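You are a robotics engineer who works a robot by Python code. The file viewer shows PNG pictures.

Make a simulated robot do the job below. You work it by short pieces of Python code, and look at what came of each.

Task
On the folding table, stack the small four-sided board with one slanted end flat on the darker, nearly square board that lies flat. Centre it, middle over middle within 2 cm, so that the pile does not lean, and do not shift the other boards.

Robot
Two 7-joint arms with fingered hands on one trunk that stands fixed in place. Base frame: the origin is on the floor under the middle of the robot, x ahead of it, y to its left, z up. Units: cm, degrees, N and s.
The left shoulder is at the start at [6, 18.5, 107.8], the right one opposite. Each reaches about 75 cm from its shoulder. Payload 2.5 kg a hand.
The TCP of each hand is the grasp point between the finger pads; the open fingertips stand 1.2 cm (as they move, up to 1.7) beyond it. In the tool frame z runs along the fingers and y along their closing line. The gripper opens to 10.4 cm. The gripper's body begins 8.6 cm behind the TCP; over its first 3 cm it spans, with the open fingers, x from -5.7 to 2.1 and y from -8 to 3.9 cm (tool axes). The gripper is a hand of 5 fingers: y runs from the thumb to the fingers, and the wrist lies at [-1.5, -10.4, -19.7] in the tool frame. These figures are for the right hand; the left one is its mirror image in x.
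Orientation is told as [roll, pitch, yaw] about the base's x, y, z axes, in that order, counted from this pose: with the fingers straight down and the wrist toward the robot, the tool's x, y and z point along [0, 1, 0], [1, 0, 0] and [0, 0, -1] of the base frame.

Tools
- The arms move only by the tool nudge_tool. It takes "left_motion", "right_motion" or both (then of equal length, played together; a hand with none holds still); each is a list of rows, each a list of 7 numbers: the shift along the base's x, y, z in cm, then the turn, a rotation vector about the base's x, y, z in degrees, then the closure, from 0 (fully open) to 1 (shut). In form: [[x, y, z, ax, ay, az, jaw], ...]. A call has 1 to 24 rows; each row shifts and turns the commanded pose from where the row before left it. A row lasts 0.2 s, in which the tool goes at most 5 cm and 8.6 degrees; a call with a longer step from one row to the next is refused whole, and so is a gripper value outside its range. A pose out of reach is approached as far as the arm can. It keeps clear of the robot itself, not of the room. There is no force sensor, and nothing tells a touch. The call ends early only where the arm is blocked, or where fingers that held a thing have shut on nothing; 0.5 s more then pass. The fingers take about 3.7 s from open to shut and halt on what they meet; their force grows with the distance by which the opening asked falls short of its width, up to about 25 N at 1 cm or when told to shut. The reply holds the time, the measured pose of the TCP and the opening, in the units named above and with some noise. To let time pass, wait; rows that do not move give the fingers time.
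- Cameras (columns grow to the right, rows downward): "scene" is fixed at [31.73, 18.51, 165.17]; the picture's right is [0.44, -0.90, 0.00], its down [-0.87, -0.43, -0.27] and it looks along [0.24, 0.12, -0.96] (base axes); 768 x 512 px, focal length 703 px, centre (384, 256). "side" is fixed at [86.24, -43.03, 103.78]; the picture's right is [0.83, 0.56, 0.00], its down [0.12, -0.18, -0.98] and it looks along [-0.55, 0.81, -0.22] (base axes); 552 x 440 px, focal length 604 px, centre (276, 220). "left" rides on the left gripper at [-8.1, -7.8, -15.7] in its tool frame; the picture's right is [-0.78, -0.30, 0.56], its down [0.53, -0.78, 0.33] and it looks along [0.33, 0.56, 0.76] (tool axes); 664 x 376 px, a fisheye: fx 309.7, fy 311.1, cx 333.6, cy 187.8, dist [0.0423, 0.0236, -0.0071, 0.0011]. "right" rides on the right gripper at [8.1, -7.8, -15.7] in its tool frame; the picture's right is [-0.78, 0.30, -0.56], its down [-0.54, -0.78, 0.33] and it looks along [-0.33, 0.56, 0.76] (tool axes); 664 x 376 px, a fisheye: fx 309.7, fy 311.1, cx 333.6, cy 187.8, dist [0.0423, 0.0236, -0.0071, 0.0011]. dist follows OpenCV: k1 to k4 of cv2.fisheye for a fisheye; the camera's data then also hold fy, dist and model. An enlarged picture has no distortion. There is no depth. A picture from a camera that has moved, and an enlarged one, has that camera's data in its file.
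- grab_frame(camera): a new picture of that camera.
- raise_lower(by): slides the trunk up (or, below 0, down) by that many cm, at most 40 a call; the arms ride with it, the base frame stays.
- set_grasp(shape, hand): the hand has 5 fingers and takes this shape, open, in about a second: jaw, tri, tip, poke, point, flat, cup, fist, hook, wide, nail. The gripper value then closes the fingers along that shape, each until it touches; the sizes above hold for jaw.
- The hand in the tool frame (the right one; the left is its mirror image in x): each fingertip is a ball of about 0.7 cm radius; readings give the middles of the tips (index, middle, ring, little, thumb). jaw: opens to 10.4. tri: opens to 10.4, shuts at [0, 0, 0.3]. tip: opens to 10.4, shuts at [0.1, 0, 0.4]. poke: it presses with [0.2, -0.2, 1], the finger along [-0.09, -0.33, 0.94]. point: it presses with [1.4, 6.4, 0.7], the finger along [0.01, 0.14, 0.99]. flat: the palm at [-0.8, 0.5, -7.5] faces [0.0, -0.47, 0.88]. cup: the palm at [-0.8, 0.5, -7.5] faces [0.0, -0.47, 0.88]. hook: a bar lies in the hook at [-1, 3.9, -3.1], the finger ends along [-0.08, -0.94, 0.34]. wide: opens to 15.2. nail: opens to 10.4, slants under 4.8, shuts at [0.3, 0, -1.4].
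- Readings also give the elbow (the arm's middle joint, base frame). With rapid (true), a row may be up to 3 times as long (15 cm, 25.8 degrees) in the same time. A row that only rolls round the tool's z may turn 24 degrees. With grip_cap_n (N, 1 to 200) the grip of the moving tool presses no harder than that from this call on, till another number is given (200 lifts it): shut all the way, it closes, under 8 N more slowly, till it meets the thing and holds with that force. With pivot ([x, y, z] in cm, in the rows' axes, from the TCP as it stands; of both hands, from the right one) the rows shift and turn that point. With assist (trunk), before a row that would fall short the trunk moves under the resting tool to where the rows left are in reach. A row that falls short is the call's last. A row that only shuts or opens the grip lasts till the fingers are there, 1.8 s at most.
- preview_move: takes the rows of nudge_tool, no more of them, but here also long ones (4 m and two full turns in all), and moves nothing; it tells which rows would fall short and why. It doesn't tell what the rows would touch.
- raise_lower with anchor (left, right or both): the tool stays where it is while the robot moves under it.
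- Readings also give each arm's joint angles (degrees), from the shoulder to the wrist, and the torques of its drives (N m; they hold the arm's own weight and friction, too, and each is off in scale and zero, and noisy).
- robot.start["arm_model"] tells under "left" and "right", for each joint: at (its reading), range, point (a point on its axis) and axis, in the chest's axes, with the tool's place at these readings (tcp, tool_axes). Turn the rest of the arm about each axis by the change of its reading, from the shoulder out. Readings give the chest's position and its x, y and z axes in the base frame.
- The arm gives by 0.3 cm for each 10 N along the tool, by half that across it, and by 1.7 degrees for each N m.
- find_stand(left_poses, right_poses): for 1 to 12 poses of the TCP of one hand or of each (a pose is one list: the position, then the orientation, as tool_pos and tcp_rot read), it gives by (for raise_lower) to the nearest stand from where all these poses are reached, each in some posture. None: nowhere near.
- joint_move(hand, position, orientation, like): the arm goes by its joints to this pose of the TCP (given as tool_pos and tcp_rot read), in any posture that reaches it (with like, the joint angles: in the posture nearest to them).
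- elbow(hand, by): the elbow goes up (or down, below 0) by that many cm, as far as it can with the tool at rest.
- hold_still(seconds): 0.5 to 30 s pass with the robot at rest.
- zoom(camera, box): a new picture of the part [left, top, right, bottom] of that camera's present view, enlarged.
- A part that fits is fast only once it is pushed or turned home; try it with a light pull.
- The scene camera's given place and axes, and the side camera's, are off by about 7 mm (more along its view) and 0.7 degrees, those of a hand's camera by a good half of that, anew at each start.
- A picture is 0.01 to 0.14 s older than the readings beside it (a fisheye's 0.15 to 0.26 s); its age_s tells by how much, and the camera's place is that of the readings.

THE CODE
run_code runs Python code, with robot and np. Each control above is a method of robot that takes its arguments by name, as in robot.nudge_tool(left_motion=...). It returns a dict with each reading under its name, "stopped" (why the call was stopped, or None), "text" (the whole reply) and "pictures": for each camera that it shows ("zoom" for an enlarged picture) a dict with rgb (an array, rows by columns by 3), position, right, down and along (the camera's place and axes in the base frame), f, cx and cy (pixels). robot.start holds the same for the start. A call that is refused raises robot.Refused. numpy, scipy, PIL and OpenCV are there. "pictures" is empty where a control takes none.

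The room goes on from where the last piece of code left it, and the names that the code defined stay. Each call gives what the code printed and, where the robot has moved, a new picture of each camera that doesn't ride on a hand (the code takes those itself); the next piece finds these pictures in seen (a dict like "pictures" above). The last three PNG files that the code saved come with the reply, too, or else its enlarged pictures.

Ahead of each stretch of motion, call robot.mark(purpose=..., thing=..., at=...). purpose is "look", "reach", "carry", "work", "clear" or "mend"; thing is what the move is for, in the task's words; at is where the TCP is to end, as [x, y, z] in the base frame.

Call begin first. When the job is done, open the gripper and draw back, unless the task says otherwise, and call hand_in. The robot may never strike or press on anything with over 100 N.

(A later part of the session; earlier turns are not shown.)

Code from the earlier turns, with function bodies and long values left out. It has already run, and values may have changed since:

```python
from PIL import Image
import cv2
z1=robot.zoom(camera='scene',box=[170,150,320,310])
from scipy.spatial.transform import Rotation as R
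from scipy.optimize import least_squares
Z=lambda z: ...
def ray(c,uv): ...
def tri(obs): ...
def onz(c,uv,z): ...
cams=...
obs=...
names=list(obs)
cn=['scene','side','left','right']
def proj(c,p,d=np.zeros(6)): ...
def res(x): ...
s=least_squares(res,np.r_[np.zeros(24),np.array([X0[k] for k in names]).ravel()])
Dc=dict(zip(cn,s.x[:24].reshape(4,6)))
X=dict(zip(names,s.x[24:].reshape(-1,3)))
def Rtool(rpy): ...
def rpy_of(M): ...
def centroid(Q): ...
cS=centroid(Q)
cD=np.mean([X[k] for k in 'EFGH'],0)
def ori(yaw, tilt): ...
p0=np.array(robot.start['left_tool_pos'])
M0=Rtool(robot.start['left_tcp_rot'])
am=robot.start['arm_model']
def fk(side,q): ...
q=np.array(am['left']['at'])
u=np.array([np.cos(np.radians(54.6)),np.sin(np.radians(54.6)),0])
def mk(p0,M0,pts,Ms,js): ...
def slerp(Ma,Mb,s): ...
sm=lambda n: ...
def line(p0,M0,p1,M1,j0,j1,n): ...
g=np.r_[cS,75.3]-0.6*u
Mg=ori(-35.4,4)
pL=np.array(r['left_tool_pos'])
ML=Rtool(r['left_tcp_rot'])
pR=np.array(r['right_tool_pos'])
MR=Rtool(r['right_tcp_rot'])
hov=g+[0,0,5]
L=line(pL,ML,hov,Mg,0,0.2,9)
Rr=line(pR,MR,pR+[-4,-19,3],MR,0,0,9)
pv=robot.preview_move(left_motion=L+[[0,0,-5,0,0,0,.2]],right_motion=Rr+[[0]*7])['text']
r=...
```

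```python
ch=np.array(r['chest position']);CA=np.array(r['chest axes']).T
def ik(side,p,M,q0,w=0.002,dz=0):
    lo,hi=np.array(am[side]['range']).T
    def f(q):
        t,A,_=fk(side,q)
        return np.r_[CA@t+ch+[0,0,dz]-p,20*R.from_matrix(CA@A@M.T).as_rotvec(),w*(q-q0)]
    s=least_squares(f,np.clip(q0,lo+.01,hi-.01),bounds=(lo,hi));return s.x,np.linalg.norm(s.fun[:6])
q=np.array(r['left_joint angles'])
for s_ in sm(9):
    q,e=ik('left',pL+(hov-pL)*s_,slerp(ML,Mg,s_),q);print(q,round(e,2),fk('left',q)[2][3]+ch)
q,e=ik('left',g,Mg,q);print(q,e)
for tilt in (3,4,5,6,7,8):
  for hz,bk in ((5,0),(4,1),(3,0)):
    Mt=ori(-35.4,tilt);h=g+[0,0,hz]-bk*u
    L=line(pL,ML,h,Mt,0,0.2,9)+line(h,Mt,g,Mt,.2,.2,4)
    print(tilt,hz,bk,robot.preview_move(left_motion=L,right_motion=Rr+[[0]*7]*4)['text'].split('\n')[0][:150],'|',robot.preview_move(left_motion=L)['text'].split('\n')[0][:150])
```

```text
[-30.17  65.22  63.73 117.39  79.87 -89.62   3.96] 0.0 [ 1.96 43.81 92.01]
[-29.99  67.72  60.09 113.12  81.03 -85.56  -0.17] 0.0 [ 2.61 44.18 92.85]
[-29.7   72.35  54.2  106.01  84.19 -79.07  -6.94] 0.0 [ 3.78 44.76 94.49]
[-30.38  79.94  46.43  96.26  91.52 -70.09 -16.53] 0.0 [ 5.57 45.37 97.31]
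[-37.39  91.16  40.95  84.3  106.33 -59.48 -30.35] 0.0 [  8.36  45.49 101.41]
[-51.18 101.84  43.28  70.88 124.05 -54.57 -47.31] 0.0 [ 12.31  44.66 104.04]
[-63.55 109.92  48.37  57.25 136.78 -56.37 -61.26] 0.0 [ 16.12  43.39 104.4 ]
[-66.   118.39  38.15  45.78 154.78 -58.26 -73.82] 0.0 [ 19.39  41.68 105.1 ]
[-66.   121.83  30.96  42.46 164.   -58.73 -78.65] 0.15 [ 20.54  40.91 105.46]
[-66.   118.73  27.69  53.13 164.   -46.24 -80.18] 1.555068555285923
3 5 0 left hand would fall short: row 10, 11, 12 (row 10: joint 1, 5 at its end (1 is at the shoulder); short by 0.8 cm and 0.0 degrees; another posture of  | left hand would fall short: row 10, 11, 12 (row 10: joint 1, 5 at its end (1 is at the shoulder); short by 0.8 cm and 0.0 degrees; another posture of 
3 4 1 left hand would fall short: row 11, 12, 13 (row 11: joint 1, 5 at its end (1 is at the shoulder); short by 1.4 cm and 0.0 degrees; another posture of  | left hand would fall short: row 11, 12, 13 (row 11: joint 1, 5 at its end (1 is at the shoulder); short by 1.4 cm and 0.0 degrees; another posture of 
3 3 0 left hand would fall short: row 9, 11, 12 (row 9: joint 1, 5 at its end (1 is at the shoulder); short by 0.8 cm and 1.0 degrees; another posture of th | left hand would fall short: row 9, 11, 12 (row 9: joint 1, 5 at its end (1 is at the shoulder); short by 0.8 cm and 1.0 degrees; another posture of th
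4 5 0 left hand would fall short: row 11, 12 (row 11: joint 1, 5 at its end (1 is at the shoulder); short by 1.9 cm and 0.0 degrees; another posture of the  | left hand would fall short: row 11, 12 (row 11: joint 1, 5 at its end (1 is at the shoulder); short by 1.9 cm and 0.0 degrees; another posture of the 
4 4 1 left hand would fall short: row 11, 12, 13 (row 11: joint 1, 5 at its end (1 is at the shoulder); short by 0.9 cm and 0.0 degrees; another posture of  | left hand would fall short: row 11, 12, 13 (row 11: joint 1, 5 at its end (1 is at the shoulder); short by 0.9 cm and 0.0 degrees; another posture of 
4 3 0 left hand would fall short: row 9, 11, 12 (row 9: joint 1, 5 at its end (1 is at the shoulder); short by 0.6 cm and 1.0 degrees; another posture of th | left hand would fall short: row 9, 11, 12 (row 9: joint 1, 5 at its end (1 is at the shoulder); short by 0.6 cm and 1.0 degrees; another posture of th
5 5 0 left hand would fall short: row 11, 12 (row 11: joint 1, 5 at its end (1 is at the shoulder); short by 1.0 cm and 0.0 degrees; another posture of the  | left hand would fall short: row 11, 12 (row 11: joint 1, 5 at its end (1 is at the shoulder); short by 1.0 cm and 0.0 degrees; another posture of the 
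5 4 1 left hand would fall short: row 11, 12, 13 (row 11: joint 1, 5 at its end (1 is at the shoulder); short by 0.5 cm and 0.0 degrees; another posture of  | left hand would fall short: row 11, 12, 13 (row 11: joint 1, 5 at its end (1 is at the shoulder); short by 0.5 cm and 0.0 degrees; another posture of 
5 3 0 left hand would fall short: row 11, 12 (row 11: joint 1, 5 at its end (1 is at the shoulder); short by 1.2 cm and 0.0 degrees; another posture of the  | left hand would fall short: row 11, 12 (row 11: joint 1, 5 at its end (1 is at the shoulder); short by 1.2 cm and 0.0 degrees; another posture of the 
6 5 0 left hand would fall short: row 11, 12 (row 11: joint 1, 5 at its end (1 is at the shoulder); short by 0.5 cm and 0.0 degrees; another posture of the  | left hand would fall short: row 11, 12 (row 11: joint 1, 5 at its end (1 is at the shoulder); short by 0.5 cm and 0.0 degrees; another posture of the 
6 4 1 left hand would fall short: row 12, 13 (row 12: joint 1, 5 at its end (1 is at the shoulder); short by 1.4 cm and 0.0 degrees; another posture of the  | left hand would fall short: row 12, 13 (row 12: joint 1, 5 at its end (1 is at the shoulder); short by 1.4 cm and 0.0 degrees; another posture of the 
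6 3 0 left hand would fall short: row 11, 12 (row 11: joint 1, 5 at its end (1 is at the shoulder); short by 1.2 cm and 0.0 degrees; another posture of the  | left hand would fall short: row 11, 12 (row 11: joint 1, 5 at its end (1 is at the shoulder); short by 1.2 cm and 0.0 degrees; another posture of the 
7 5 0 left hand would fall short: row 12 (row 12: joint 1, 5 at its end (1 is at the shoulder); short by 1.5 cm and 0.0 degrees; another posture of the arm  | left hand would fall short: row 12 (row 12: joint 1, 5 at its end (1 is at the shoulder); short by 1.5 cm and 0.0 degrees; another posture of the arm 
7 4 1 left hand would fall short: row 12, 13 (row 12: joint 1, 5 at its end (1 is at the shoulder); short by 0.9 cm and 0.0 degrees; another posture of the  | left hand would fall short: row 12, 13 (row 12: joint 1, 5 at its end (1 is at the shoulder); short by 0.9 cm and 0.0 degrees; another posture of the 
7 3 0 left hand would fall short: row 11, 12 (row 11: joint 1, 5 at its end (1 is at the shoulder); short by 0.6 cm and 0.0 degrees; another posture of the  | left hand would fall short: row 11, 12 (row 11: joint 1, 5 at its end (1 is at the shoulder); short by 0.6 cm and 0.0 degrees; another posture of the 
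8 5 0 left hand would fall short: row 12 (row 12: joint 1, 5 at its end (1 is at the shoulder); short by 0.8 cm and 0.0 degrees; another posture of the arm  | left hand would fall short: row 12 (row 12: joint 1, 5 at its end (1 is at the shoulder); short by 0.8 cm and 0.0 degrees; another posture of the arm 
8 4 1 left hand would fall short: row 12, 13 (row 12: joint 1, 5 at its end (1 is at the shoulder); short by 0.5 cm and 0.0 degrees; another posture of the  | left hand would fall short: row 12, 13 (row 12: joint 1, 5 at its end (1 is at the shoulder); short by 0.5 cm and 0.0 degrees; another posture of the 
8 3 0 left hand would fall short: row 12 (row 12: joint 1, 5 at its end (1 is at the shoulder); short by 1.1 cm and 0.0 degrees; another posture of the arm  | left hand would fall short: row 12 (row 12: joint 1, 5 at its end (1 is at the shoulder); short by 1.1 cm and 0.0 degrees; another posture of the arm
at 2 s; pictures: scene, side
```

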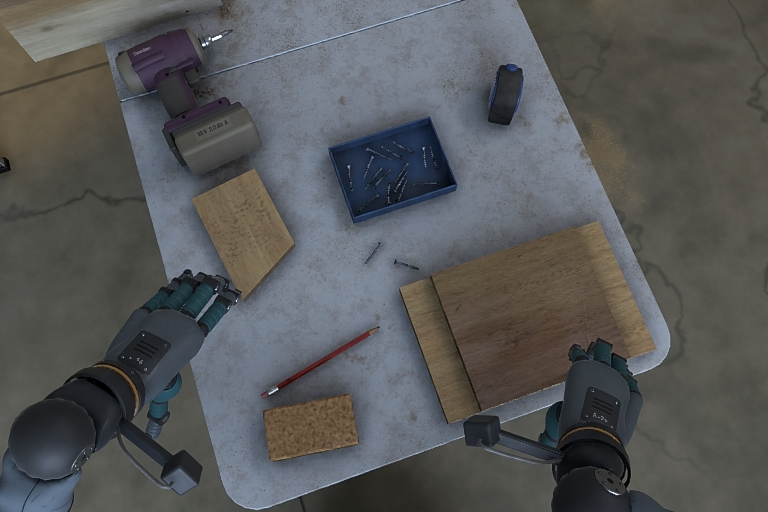

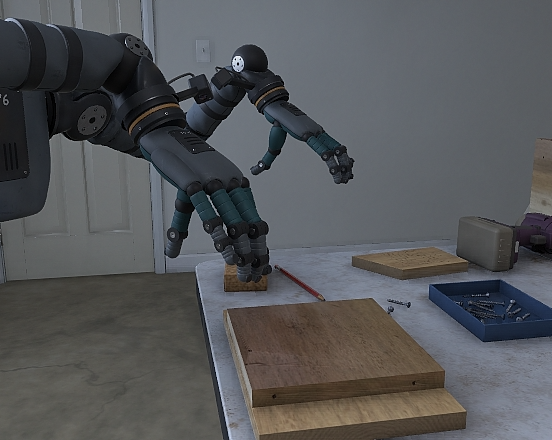

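```python
q_now=np.array(r['left_joint angles'])
rng=np.random.default_rng(0);lo,hi=np.array(am['left']['range']).T
Mp=ori(-45,4);pl=np.r_[cD[:2],78.8]
for nm,p,M in (('hov',hov,Mg),('place',pl,Mp)):
    S=[]
    for i in range(40):
        q,e=ik('left',p,M,rng.uniform(lo,hi),w=0.0003)
        if e<0.05:S.append(np.r_[q,fk('left',q)[2][3]+ch])
    S=np.array(S);print(nm);print(np.round(S[np.argsort(S[:,0])]))
```

```text
hov
[[ -66.  123.   27.   41.  -11.   59.   99.   21.   41.  106.]
 [ -66.  123.   27.   41.  -11.   59.   99.   21.   41.  106.]
 [ -66.  123.   27.   41.  -11.   59.   99.   21.   41.  106.]
 [ -65.  139.  -20.   41. -137.  -64.  -99.   25.   37.  108.]
 [ -64.  139.  -19.   41. -138.  -64.  -99.   25.   37.  108.]
 [ -63.  135.   -9.   41. -151.  -61.  -95.   24.   38.  108.]
 [ -63.  131.    2.   41. -164.  -60.  -90.   23.   39.  107.]
 [ -63.  132.   -1.   41.   20.   60.   88.   23.   38.  107.]
 [  61.   45.    9.   41. -133.   94.  111.   24.   38.   93.]
 [  61.   43.   12.   41.   43.  -95.  -70.   24.   37.   93.]
 [  62.   54.  -16.   41.   72.  -86.  -64.   22.   40.   95.]
 [  64.   37.   29.   41. -155.   99.  104.   26.   36.   93.]
 [  65.   37.   30.   41. -157.  100.  103.   26.   36.   93.]
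 [  73.   62.  -54.   41.  100.  -76.  -64.   20.   42.   98.]
 [  77.   63.  -65.   41.  -74.   73.  116.   20.   42.   99.]
 [  81.   64.  -74.   41.  112.  -71.  -65.   20.   42.   99.]
 [  90.   25.   92.   41.  126.   92.   78.   30.   32.  101.]
 [ 101.   27.  116.   41.  -83.  -82. -106.   29.   32.  104.]
 [ 101.   27.  116.   41.  -83.  -82. -106.   29.   32.  104.]
 [ 106.   30.  129.   41.   82.   76.   74.   28.   33.  106.]
 [ 108.   31.  133.   41.   77.   75.   75.   28.   34.  106.]
 [ 112.   36.  147.   41. -120.  -69. -103.   26.   35.  107.]
 [ 112.   58. -147.   41.  -17.   60.  101.   21.   41.  105.]
 [ 112.   58. -147.   41.  -17.   60.  101.   21.   41.  105.]]
place
[[  49.   -5.    3.   79.   17.  -98.  -39.   28.   16.   85.]
 [  50.    7.  -13.   79.   33.  -92.  -27.   28.   22.   85.]
 [  51.  -17.   19.   79.   -0.  -99.  -52.   28.   11.   86.]
 [  52.   15.  -23.   79.   43.  -87.  -21.   28.   25.   86.]
 [  53.   16.  -25.   79. -135.   86.  161.   28.   25.   87.]
 [  54.   17.  -27.   79.   46.  -85.  -19.   28.   25.   87.]
 [  63.   28.  -50.   79. -118.   72.  171.   29.   30.   91.]
 [  66.   30.  -54.   79. -115.   70.  172.   29.   31.   92.]
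 [  70.   32.  -62.   79.   70.  -66.   -6.   29.   32.   94.]
 [  93.   35. -100.   79.   92.  -45.   -2.   29.   33.  102.]
 [ 104.   32. -118.   79.  105.  -36.   -4.   29.   32.  106.]
 [ 110.   29. -128.   79.  -65.   30.  172.   29.   30.  108.]
 [ 118.   21. -147.   79.  -33.   20.  153.   29.   27.  112.]
 [ 118.   21. -147.   79.  -33.   20.  153.   29.   27.  112.]]
at 2 s; pictures: none, as the robot has not moved
```

```python
def bez(P_,s):
    P_=[np.array(p,float) for p in P_]
    while len(P_)>1:P_=[a+(b-a)*s for a,b in zip(P_[:-1],P_[1:])]
    return P_[0]
n=12
Rr=line(pR,MR,pR+[-4,-19,3],MR,0,0,n)
cands={}
for ci,(c,pw) in enumerate([([44,42,82],1.5),([47,41,82],2),([48,39,82],2),([48,36,82],2),([46,33,82],2)]):
    S=sm(n);pts=[bez([pL,c,hov],s) for s in S];Ms=[slerp(ML,Mg,s**pw) for s in S]
    L=mk(pL,ML,pts,Ms,0.2*S);cands[ci]=L
    q=q_now.copy();qs=[q]
    for p,M in zip(pts,Ms):q,e=ik('left',p,M,q);qs.append(q)
    qs=np.array(qs)
    rest=mk(hov,Mg,[g+[0,0,2.5],g,g+[0,0,4],g+[0,-5,8],(g+pl)/2+[0,0,7],pl+[0,0,4],pl,pl+[-2,2,12]],[Mg,Mg,Mg,Mg,Mg,Mp,Mp,Mp],[.2]*8)
    print(c,pw,'end q',q,'max j2',qs[:,1].max(),'max step',np.abs(np.diff(qs,axis=0)).max(),np.linalg.norm(np.array(L)[:,3:6],axis=1).max())
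    print('   ',robot.preview_move(left_motion=L+rest,right_motion=Rr+[[0]*7]*8)['text'].split('\n')[0][:200])
for tgt in ([73,62,-54,41,100,-76,-64],):
    for s_ in np.linspace(0,1,9):print(fk('left',q_now+(np.array(tgt)-q_now)*s_)[0]+ch)
```

```text
[44, 42, 82] 1.5 end q [-66.   121.83  30.96  42.46 164.   -58.73 -78.65] max j2 121.83170745459174 max step 16.073754819088435 5.35114886427526
    left hand would fall short: row 13, 14, 18, 19 (row 13: joint 1, 5 at its end (1 is at the shoulder); short by 1.8 cm and 0.0 degrees; another posture of the arm reaches the last pose; with assist the
[47, 41, 82] 2 end q [-66.   121.83  30.96  42.46 164.   -58.73 -78.65] max j2 121.83172212479528 max step 16.233571263824317 5.927286221333186
    left hand would fall short: row 13, 14, 18, 19 (row 13: joint 1, 5 at its end (1 is at the shoulder); short by 1.8 cm and 0.0 degrees; another posture of the arm reaches the last pose; with assist the
[48, 39, 82] 2 end q [-66.   121.83  30.96  42.46 164.   -58.73 -78.65] max j2 121.83171638810158 max step 16.653273587664426 5.927286221333186
    left hand would fall short: row 13, 14, 18, 19 (row 13: joint 1, 5 at its end (1 is at the shoulder); short by 1.8 cm and 0.0 degrees; another posture of the arm reaches the last pose; with assist the
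[48, 36, 82] 2 end q [-66.   121.83  30.96  42.46 164.   -58.73 -78.65] max j2 121.83168799217633 max step 17.37998814056854 5.927286221333186
    left hand would fall short: row 13, 14, 18, 19 (row 13: joint 1, 5 at its end (1 is at the shoulder); short by 1.8 cm and 0.0 degrees; another posture of the arm reaches the last pose; with assist the
[46, 33, 82] 2 end q [-66.   121.83  30.96  42.46 164.   -58.73 -78.65] max j2 121.83163579818287 max step 18.397287976021204 5.927286221333186
    left hand would fall short: row 13, 14, 18, 19 (row 13: joint 1, 5 at its end (1 is at the shoulder); short by 1.8 cm and 0.0 degrees; another posture of the arm reaches the last pose; with assist the
[32.35 41.56 87.62]
[35.09 41.19 85.5 ]
[37.98 40.53 83.54]
[40.87 39.85 81.85]
[43.6  39.48 80.48]
[46.08 39.78 79.52]
[48.18 41.12 79.12]
[49.79 43.74 79.46]
[50.67 47.77 80.8 ]
at 2 s; pictures: scene, side
```

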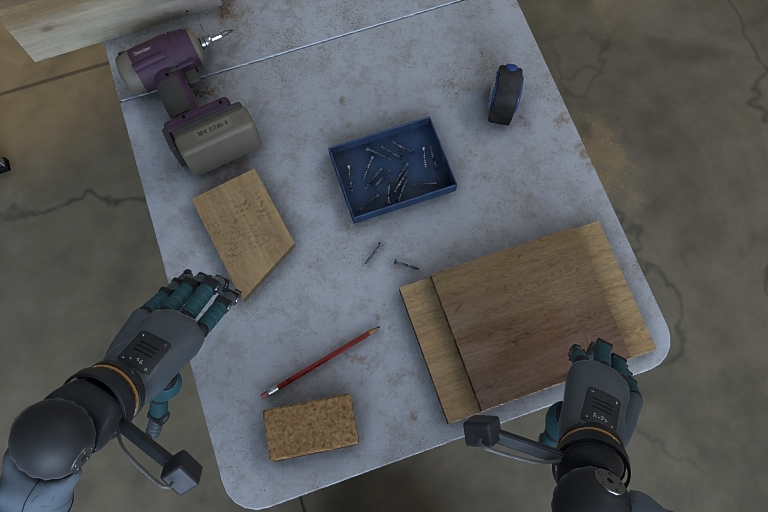

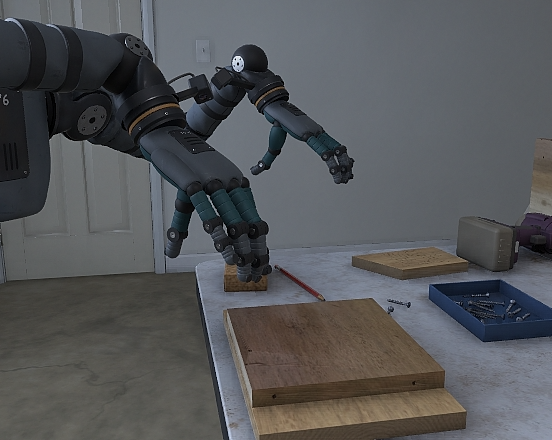

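```python
hov=g+[0,0,6.5]
qt,e=ik('left',hov,Mg,np.array([73,61,-48,41,95,-80,-64.]));print(qt,e)
tips=np.array(r['left_fingertips']);low=[]
for s_ in np.linspace(0,1,13):
    t,A,pts=fk('left',q_now+(qt-q_now)*s_);low.append(((tips@A.T+t+ch)[:,2].min()-.7,pts[3][2]+ch[2]))
print(np.array(low).T)
if min(l[0] for l in low)>78.5:
    r=robot.joint_move(hand='left',position=[float(a) for a in hov],orientation=[float(a) for a in rpy_of(Mg)],like=[float(a) for a in qt]);print(r['text']);print(hov)
    f=robot.grab_frame(camera='left');Image.fromarray(f['pictures']['left']['rgb']).resize((1328,752),Image.LANCZOS).save('b.png')
    z8=robot.zoom(camera='left',box=[230,110,480,360]);Image.fromarray(Z(z8)['rgb']).save('c.png')
    print({k:proj(Z(z8),X[k]) for k in ['A','B','C','D','Ab','Bb']})
```

```text
[ 72.9   60.92 -48.16  40.79  94.56 -79.15 -62.45] 4.4606530779419284e-05
[[88.31 86.96 85.69 84.47 83.28 82.23 81.37 80.76 80.42 80.4  80.77 81.55
  82.65]
 [91.59 90.7  90.05 89.66 89.56 89.74 90.2  90.93 91.91 93.13 94.56 96.16
  97.91]]
clock: 6.8
left_tool_pos: [50.5, 47.83, 81.8]
left_tcp_rot: [3.7, 0.0, -35.3]
left_gripper_width: 15.14
left_shape: wide
left_fingertips: [[-0.58, 8.32, -1.36], [1.09, 8.28, -1.36], [2.8, 8.41, -1.72], [4.64, 7.72, -3.75], [0.04, -8.32, -1.49]]
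left_joint angles: [69.3, 61.2, -41.2, 43.6, 90.9, -80.8, -60.8]
left_joint torques: [5.83, 2.87, 3.7, 2.21, 0.86, 0.62, -0.04]
left_elbow: [19.9, 41.47, 97.32]
right_tool_pos: [46.48, 3.48, 85.8]
right_tcp_rot: [-0.2, 0.1, 0.1]
right_gripper_width: 10.37
right_shape: jaw
right_fingertips: [[0.55, 5.85, 0.26], [-1.0, 5.8, 0.41], [-2.77, 5.94, 0.04], [-4.26, 5.66, -1.84], [0.06, -5.95, 0.18]]
right_joint angles: [103.0, 14.7, -93.8, 101.4, -114.9, 85.3, -91.4]
right_joint torques: [9.88, 0.7, 4.48, -1.54, -0.72, -0.09, 0.03]
right_elbow: [32.12, -23.3, 106.25]
trunk travel left (down, up): [-56.3, 28.7]
chest position: [0.34, 0.3, 100.73]
chest axes: [[1.0, 0.0, -0.0039], [0.0, 1.0, -0.0023], [0.0039, 0.0023, 1.0]]
[50.62 47.78 81.8 ]
{'A': array([713.21, 361.94]), 'B': array([431.98, 165.04]), 'C': array([188.53, 333.14]), 'D': array([251.22, 579.76]), 'Ab': array([721.73, 370.76]), 'Bb': array([452.52, 181.91])}
at 7 s; pictures: scene, side, b.png, c.png
```

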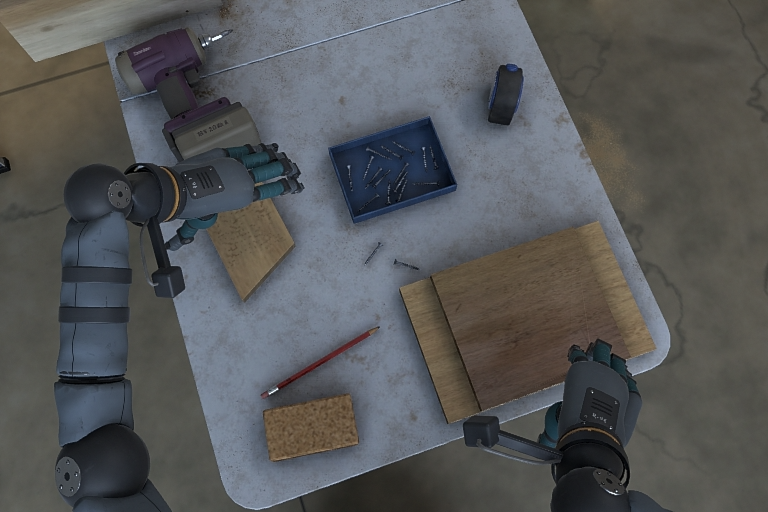

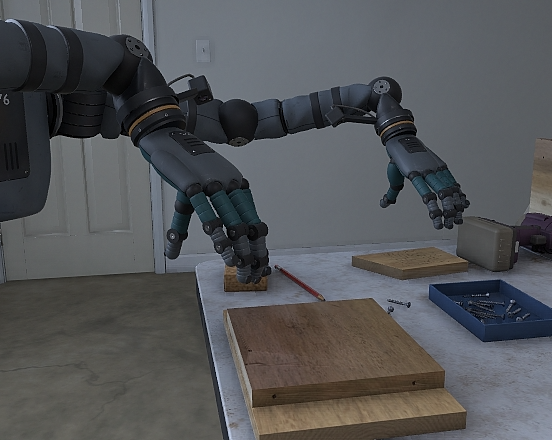

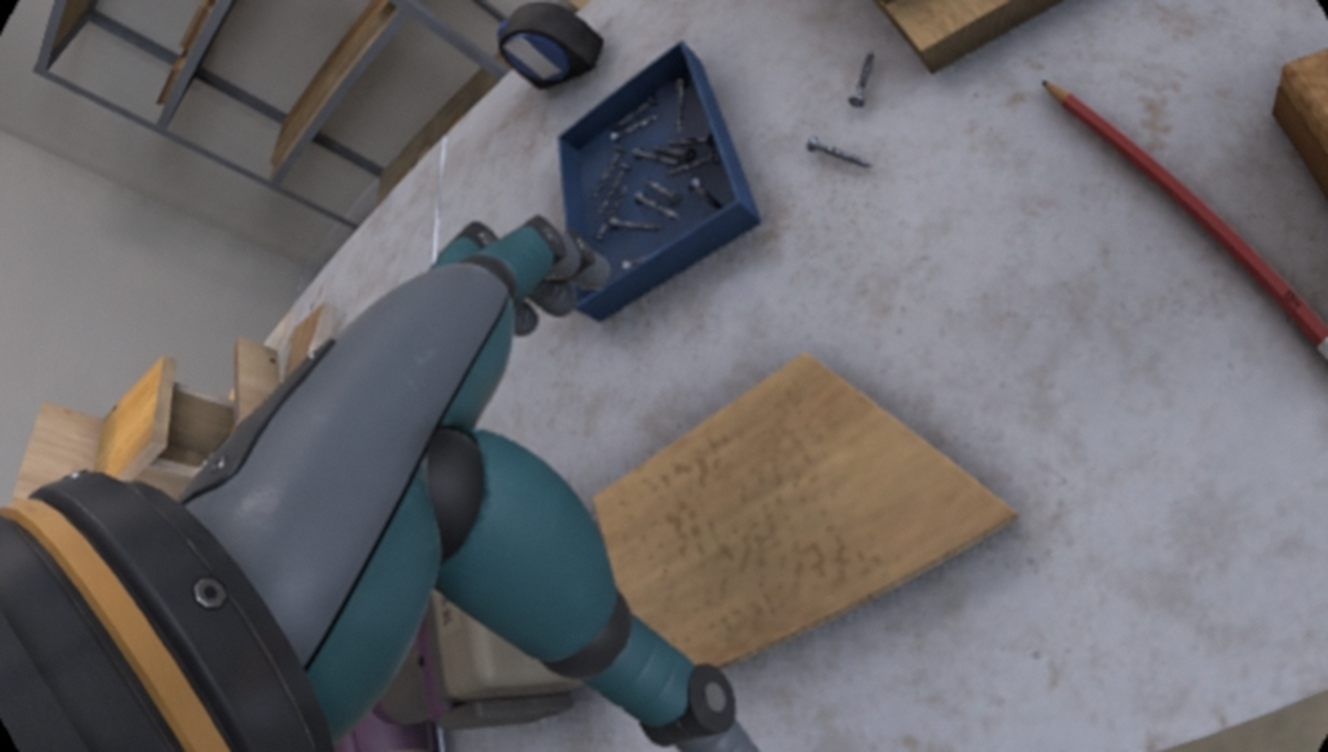

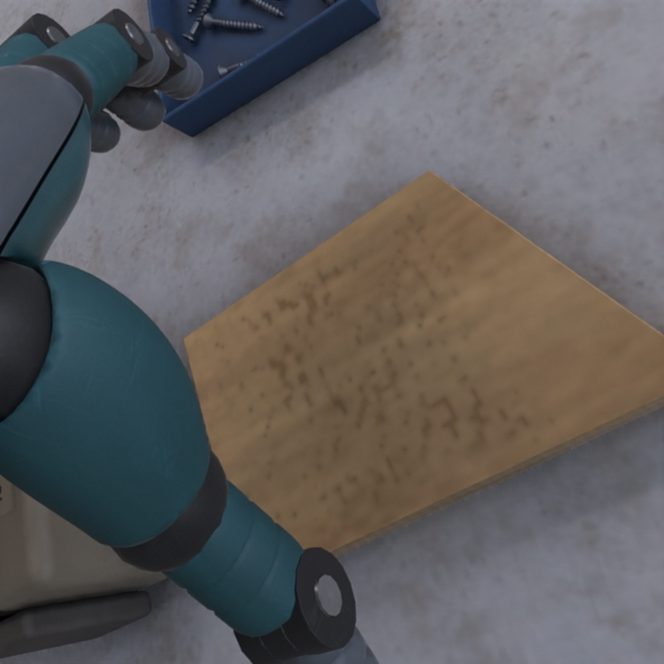

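```python
z9=robot.zoom(camera='left',box=[380,10,560,280]);Image.fromarray(Z(z9)['rgb']).save('c.png')
z10=robot.zoom(camera='side',box=[345,170,485,285]);
Mn=Rtool(r['left_tcp_rot']);pn=np.array(r['left_tool_pos']);T=np.array(r['left_fingertips'])@Mn.T+pn
def over(c,pts,d,name,sc=2,rad=0.7):
    im=cv2.resize(c['rgb'],None,fx=sc,fy=sc,interpolation=cv2.INTER_CUBIC)
    for p in pts:
        uv=proj(c,p,d)*sc;rr=rad*c['f']/((p-c['position'])@c['along'])*sc
        cv2.circle(im,(int(uv[0]),int(uv[1])),max(2,int(rr)),(255,0,0),1)
    Image.fromarray(im).save(name)
over(Z(z10),T,Dc['side'],'a.png')
z11=robot.zoom(camera='scene',box=[150,130,330,270]);over(Z(z11),T,Dc['scene'],'b.png',sc=1.5)
```

```text
at 7 s; pictures: c.png, a.png, b.png
```

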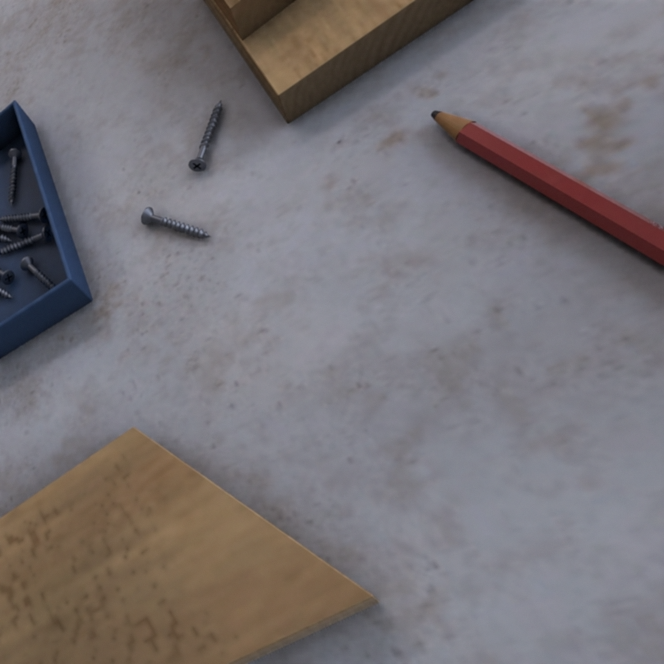

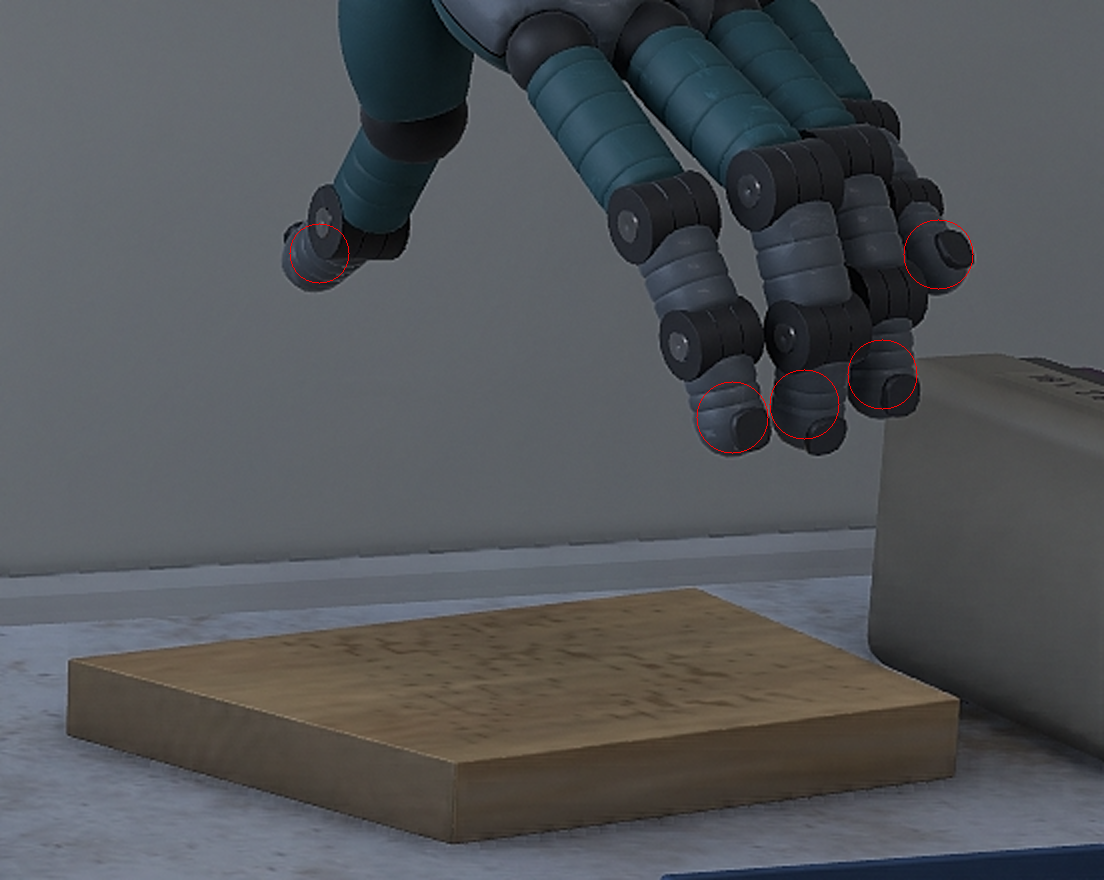

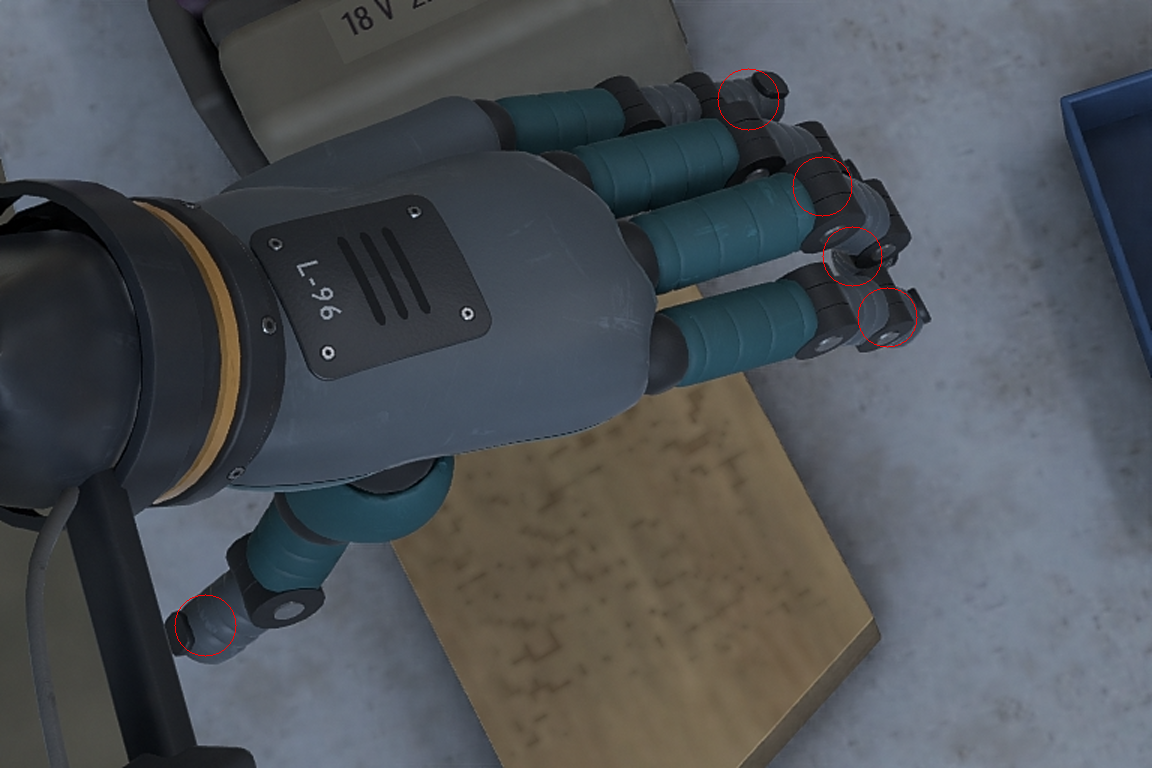

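```python
cams[8]=('left',Z(z8));cams[9]=('left',Z(z9))
obs['B']+=[(8,(430,171)),(9,(134,428))];obs['C']+=[(8,(184,339))];obs['A']+=[(9,(372,596))];obs['I']+=[(9,(279,95))];obs['pen']+=[(9,(432,112))]
def dcam(c,n,D):
    if n in('scene','side'):return D
    B=np.array([c['right'],c['down'],c['along']]).T;return np.r_[B@D[:3],B@D[3:]]
def res2(x):
    D=x[:24].reshape(4,6);Xx=x[24:].reshape(-1,3);r_=[]
    for j,k in enumerate(names):
        for i,uv in obs[k]:
            n_,c=cams[i];r_+=list((proj(c,Xx[j],dcam(c,n_,D[cn.index(n_)]))-uv)/(1.0 if i<8 else 2.0))
    for j in range(4):r_+=list(D[j]/(0.45 if j<2 else 0.25))
    for grp in (['A','B','C','D'],['E','F','G','H','hole'],['I','J','K','L'],['Ab','Bb']):
        zz=np.array([Xx[names.index(g_)][2] for g_ in grp]);r_+=list((zz-zz.mean())/0.03)
    return np.array(r_)
s2=least_squares(res2,s.x);Dc=dict(zip(cn,s2.x[:24].reshape(4,6)));X2=dict(zip(names,s2.x[24:].reshape(-1,3)))
print(s2.cost,Dc)
for k in X2:print(k,X2[k],X2[k]-X[k])
dmax=max(np.abs(X2[k]-X[k]).max() for k in 'ABCD')
X=X2;cS=centroid(np.array([X[k] for k in 'ABCD']));cD=np.mean([X[k] for k in 'EFGH'],0)
v=np.array([u[1],-u[0],0]);mid=np.mean([X[k]@v for k in 'ABCD'])
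zt=(X['Ab'][2]+X['Bb'][2])/2
g=np.r_[cS,zt+1.4]-0.6*u;g+=v*(mid-g@v);print('grasp',g,'table',zt)
L=line(hov,Mg,g+[0.08,0,0],Mg,0,0.27,6)
pv=robot.preview_move(left_motion=L)['text'];print(pv)
if pv.startswith('every row') and dmax<0.5:
    r=robot.nudge_tool(left_motion=L);print(r['text']);cmd=g+[0.08,0,0]
    z10=robot.zoom(camera='side',box=[345,190,485,300]);z8=robot.zoom(camera='left',box=[230,110,480,360])
```

```text
19.882489827088 {'scene': array([ 0.5 ,  0.21,  0.43,  0.2 , -0.64, -0.07]), 'side': array([-0.08,  0.33, -0.21, -0.13,  0.39,  0.32]), 'left': array([ 0.11,  0.17,  0.12, -0.06,  0.04, -0.24]), 'right': array([-0.37, -0.11, -0.35, -0.11, -0.25,  0.26])}
A [41.98 43.97 75.62] [-0.16  0.32 -0.06]
B [51.9  41.57 75.6 ] [-0.15  0.33 -0.06]
C [58.93 51.53 75.6 ] [-0.15  0.36 -0.06]
D [51.26 57.02 75.61] [-0.16  0.34 -0.06]
Ab [41.99 44.   73.87] [-0.15  0.32 -0.06]
Bb [51.9  41.61 73.85] [-0.15  0.33 -0.06]
E [55.53 23.14 77.34] [-0.12  0.31 -0.07]
F [69.73  9.01 77.34] [-0.11  0.33 -0.07]
G [56.94 -3.89 77.35] [-0.1   0.3  -0.07]
H [42.67 10.27 77.35] [-0.11  0.28 -0.07]
I [52.57 26.2  75.56] [-0.12  0.32 -0.07]
J [72.77  6.03 75.57] [-0.1   0.33 -0.07]
K [59.83 -6.88 75.55] [-0.1   0.31 -0.08]
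L [39.61 13.21 75.56] [-0.12  0.28 -0.07]
hole [51.91  2.41 77.35] [-0.1   0.3  -0.07]
pen [46.99 26.38 74.24] [-0.13  0.3  -0.05]
grasp [50.64 48.   75.26] table 73.8608910102821
every row is in reach
left fingertips at the last pose, as now bent (base frame): [[57.1, 42.6, 76.6], [58.1, 44.0, 76.6], [59.1, 45.3, 77.1], [59.5, 47.0, 79.3], [43.8, 52.8, 76.8]]
clock: 8.5
left_tool_pos: [50.72, 48.06, 75.28]
left_tcp_rot: [3.7, 0.0, -35.5]
left_gripper_width: 10.83
left_shape: wide
left_fingertips: [[-0.58, 5.66, 0.35], [1.1, 6.13, 0.21], [2.72, 6.28, -0.21], [4.36, 6.12, -2.25], [-0.05, -6.02, -0.04]]
left_joint angles: [60.7, 58.4, -39.1, 38.9, 93.2, -73.9, -67.5]
left_joint torques: [6.25, 4.36, 3.53, 2.74, 0.8, 0.51, 0.0]
left_elbow: [20.11, 40.67, 94.87]
right_tool_pos: [46.48, 3.48, 85.8]
right_tcp_rot: [-0.2, 0.1, 0.1]
right_gripper_width: 10.37
right_shape: jaw
right_fingertips: [[0.55, 5.85, 0.26], [-1.0, 5.8, 0.41], [-2.77, 5.94, 0.04], [-4.26, 5.66, -1.84], [0.06, -5.95, 0.18]]
right_joint angles: [103.0, 14.7, -93.8, 101.4, -114.9, 85.3, -91.4]
right_joint torques: [9.96, 0.97, 4.4, -1.73, -0.68, -0.06, 0.05]
right_elbow: [32.12, -23.3, 106.25]
left joints allow a turn about the tool's z of: [0.0, -160.0]
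trunk travel left (down, up): [-56.3, 28.7]
chest position: [0.35, 0.3, 100.73]
chest axes: [[1.0, 0.0, -0.004], [0.0, 1.0, -0.0023], [0.004, 0.0023, 1.0]]
at 9 s; pictures: scene, side, 082_zoom.png, 083_zoom.png
```

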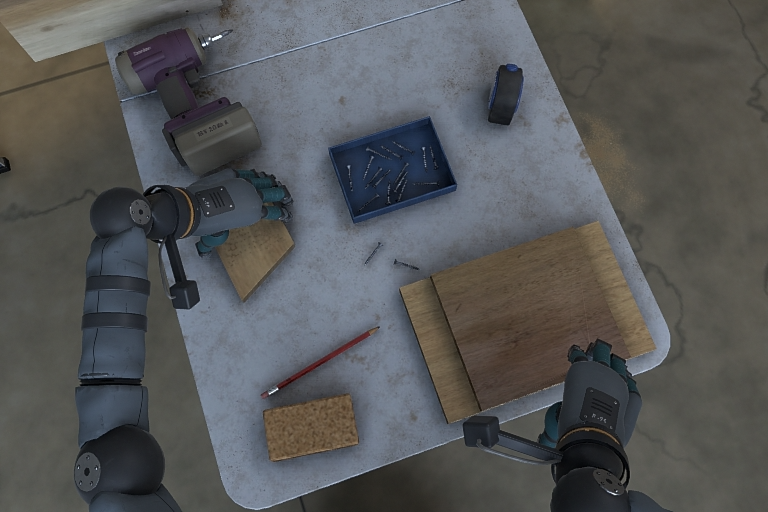

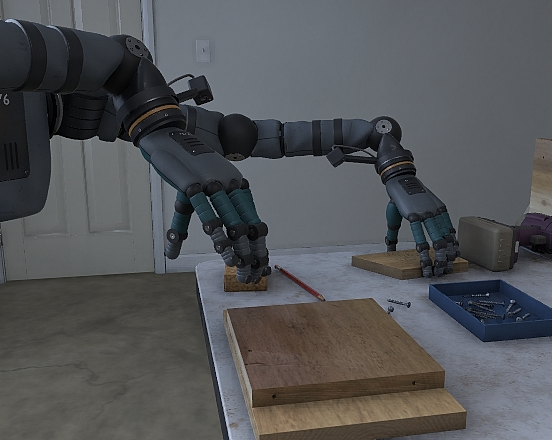

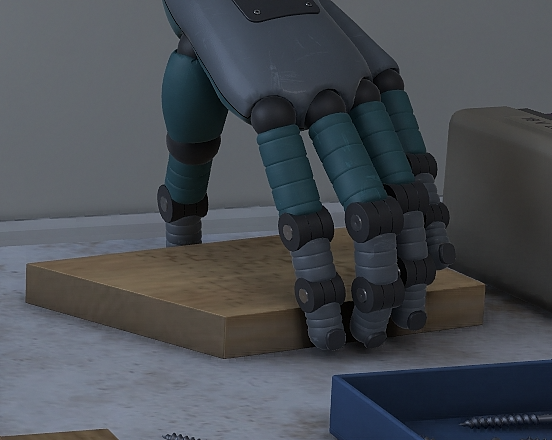

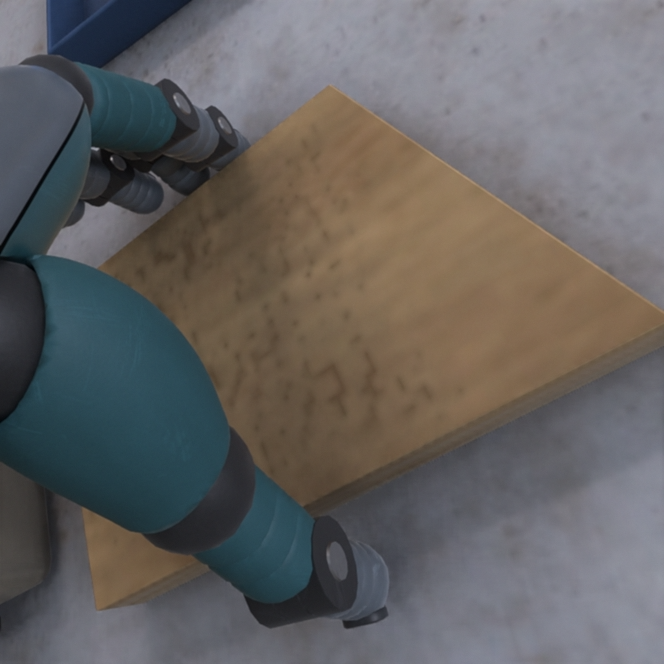

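```python
r=robot.nudge_tool(left_motion=[[0,0,0,0,0,0,1.0]],grip_cap_n=16);print(r['text'])
z10=robot.zoom(camera='side',box=[345,190,485,300]);z12=robot.zoom(camera='left',box=[250,100,530,376])
print({k:proj(Z(z12),X[k],dcam(Z(z12),'left',Dc['left'])) for k in 'ABCD'})
```

```text
clock: 10.3
left_tool_pos: [50.71, 47.95, 75.25]
left_tcp_rot: [3.6, 0.0, -35.3]
left_gripper_width: 9.07
left_shape: wide
left_fingertips: [[-0.58, 5.11, 0.36], [1.09, 5.07, 0.4], [2.62, 5.08, -0.04], [4.25, 4.7, -1.38], [-0.04, -5.44, 0.31]]
left_joint angles: [61.1, 58.3, -39.3, 38.6, 92.9, -74.0, -67.5]
left_joint torques: [6.12, 3.18, 2.97, 2.42, 0.78, 0.46, 0.02]
left_elbow: [20.16, 40.68, 94.77]
right_tool_pos: [46.49, 3.48, 85.8]
right_tcp_rot: [-0.2, 0.1, 0.1]
right_gripper_width: 10.37
right_shape: jaw
right_fingertips: [[0.55, 5.85, 0.26], [-1.0, 5.8, 0.41], [-2.77, 5.94, 0.04], [-4.26, 5.66, -1.84], [0.06, -5.95, 0.18]]
right_joint angles: [103.0, 14.6, -93.8, 101.4, -114.9, 85.2, -91.4]
right_joint torques: [9.73, 1.09, 4.33, -1.89, -0.74, -0.11, 0.0]
right_elbow: [32.12, -23.3, 106.25]
left joints allow a turn about the tool's z of: [0.0, -160.0]
trunk travel left (down, up): [-56.3, 28.7]
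chest position: [0.34, 0.29, 100.73]
chest axes: [[1.0, 0.0001, -0.0039], [-0.0001, 1.0, -0.0021], [0.0039, 0.0021, 1.0]]
{'A': array([526.78, 305.69]), 'B': array([240.73, 110.  ]), 'C': array([  9.22, 291.83]), 'D': array([ 46.96, 546.26])}
at 10 s; pictures: scene, side, 086_zoom.png, 087_zoom.png
```

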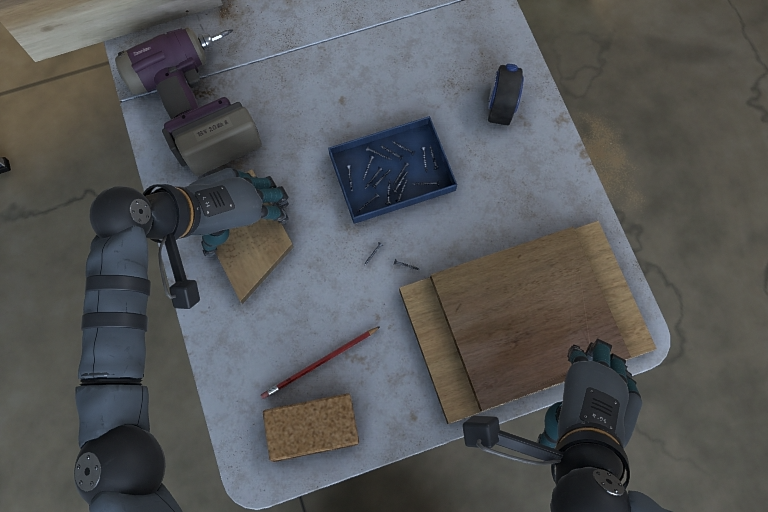

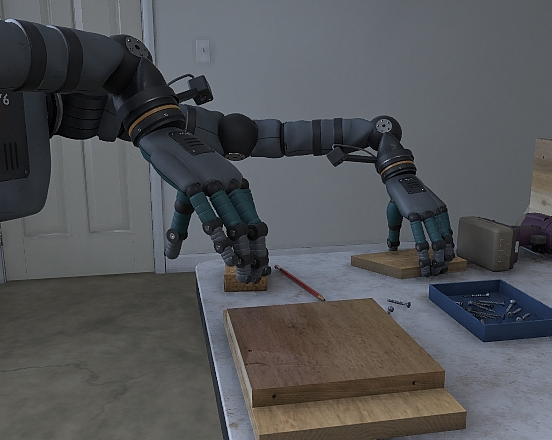

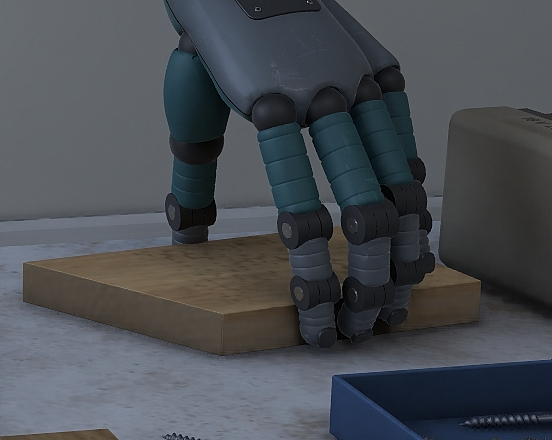

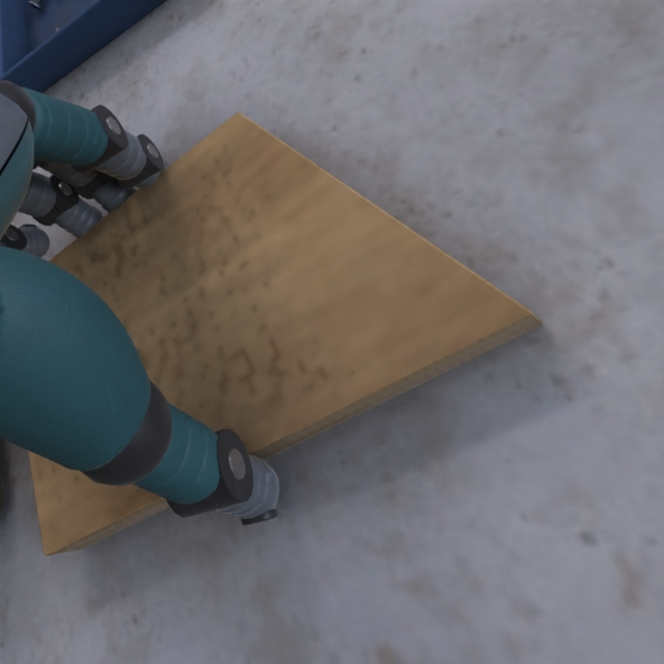

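```python
def onz2(c,n,uv,z):
    d=dcam(c,n,Dc[n]);o,dd=ray(c,uv);o=o+d[:3];dd=R.from_rotvec(np.radians(d[3:])).apply(dd);return o+dd*(z-o[2])/dd[2]
ztop=X['A'][2]
now={k:onz2(Z(z12),'left',uv,ztop) for k,uv in (('A',(534,315)),('B',(239,112)),('D',(45,555)))}
def rigid2(src,dst):
    a=np.array(src)[:,:2];b=np.array(dst)[:,:2];ca,cb=a.mean(0),b.mean(0);a=a-ca;b=b-cb
    th=np.arctan2((a[:,0]*b[:,1]-a[:,1]*b[:,0]).sum(),(a*b).sum());Rm=np.array([[np.cos(th),-np.sin(th)],[np.sin(th),np.cos(th)]])
    return (lambda p:Rm@(np.array(p)[:2]-ca)+cb),np.degrees(th)
F,th=rigid2([X[k] for k in now],[now[k] for k in now])
Qs=np.array([X[k] for k in 'ABCD']);bb=u*((Qs@u).max()+(Qs@u).min())/2+v*mid
print('turn',th,'centroid',F(cS),cS,'box centre',F(bb))
pg=np.array(r['left_tool_pos']);Mgm=Rtool(r['left_tcp_rot'])
aim=np.r_[0.65*F(cS)+0.35*F(bb),ztop];off=Mgm.T@(aim-pg)
inhand={k:Mgm.T@(np.r_[F(X[k]),ztop]-pg) for k in 'ABCD'}
Mp=ori(-44,4)
pl=np.r_[cD[:2],cD[2]+(ztop-zt)]-Mp@off;print(off,pl)
robot.mark(purpose='carry',thing='small four-sided board with one slanted end',at=[float(a) for a in pl])
up=cmd+[0,-2.5,7.5];n=8;S=sm(n)
L=mk(cmd,Mg,[bez([cmd,cmd+[0,0,5.5],up],s_) for s_ in S],[Mg]*n,[1.0]*n)
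pR=np.array(r['right_tool_pos']);Rr=line(pR,MR,pR+[-4,-19,3],MR,0,0,n)
rest=mk(up,Mg,[(up+pl)/2+[0,0,3],pl+[0,0,3],pl,pl+[-2,2,12]],[Mg,Mp,Mp,Mp],[1.]*4)
pv=robot.preview_move(left_motion=L+rest,right_motion=Rr+[[0]*7]*4)['text'];print(pv)
if pv.startswith('every row'):
    r=robot.nudge_tool(left_motion=L,right_motion=Rr);print(r['text']);cmd=up
    z10=robot.zoom(camera='side',box=[335,140,495,280]);z13=robot.zoom(camera='left',box=[250,100,530,376])
```

```text
turn 0.11607272047138009 centroid [50.72 48.76] [50.82 48.61] box centre [50.38 47.91]
[ 0.38 -0.38 -0.34] [56.24  9.11 78.73]
every row is in reach
left fingertips at the last pose, as now bent (base frame): [[57.5, 7.1, 90.3], [58.7, 8.4, 90.4], [59.8, 9.5, 90.9], [60.5, 10.8, 92.4], [50.3, 14.9, 90.4]]
right fingertips at the last pose, as now bent (base frame): [[48.2, -14.9, 88.6], [48.3, -16.6, 88.5], [48.3, -18.3, 88.9], [48.1, -19.8, 90.8], [36.5, -15.5, 88.7]]
clock: 12.9
left_tool_pos: [50.69, 45.36, 82.63]
left_tcp_rot: [3.6, -0.1, -35.3]
left_gripper_width: 8.93
left_shape: wide
left_fingertips: [[-0.58, 5.11, 0.36], [1.09, 5.07, 0.4], [2.62, 5.08, -0.04], [4.25, 4.7, -1.38], [0.05, -5.43, 0.33]]
left_joint angles: [67.7, 63.7, -43.2, 52.9, 93.1, -78.9, -53.7]
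left_joint torques: [6.12, 3.51, 4.52, 2.31, 0.83, 0.73, -0.03]
left_elbow: [18.89, 42.16, 97.15]
right_tool_pos: [42.53, -15.43, 88.98]
right_tcp_rot: [-0.2, 0.1, 0.1]
right_gripper_width: 10.37
right_shape: jaw
right_fingertips: [[0.55, 5.85, 0.26], [-1.0, 5.8, 0.41], [-2.77, 5.94, 0.04], [-4.26, 5.66, -1.84], [0.06, -5.95, 0.18]]
right_joint angles: [107.4, 57.7, -90.3, 127.1, -108.7, 83.0, -109.4]
right_joint torques: [7.15, 0.01, 4.27, -1.45, -0.66, -0.41, 0.03]
right_elbow: [21.58, -40.36, 105.46]
left joints allow a turn about the tool's z of: [10.0, -160.0]
right joints allow a turn about the tool's z of: [310.0, -40.0]
trunk travel left (down, up): [-56.3, 28.7]
chest position: [0.31, 0.07, 100.92]
chest axes: [[1.0, 0.0, -0.0036], [0.0, 1.0, -0.0012], [0.0036, 0.0012, 1.0]]
at 13 s; pictures: scene, side, 091_zoom.png, 092_zoom.png
```

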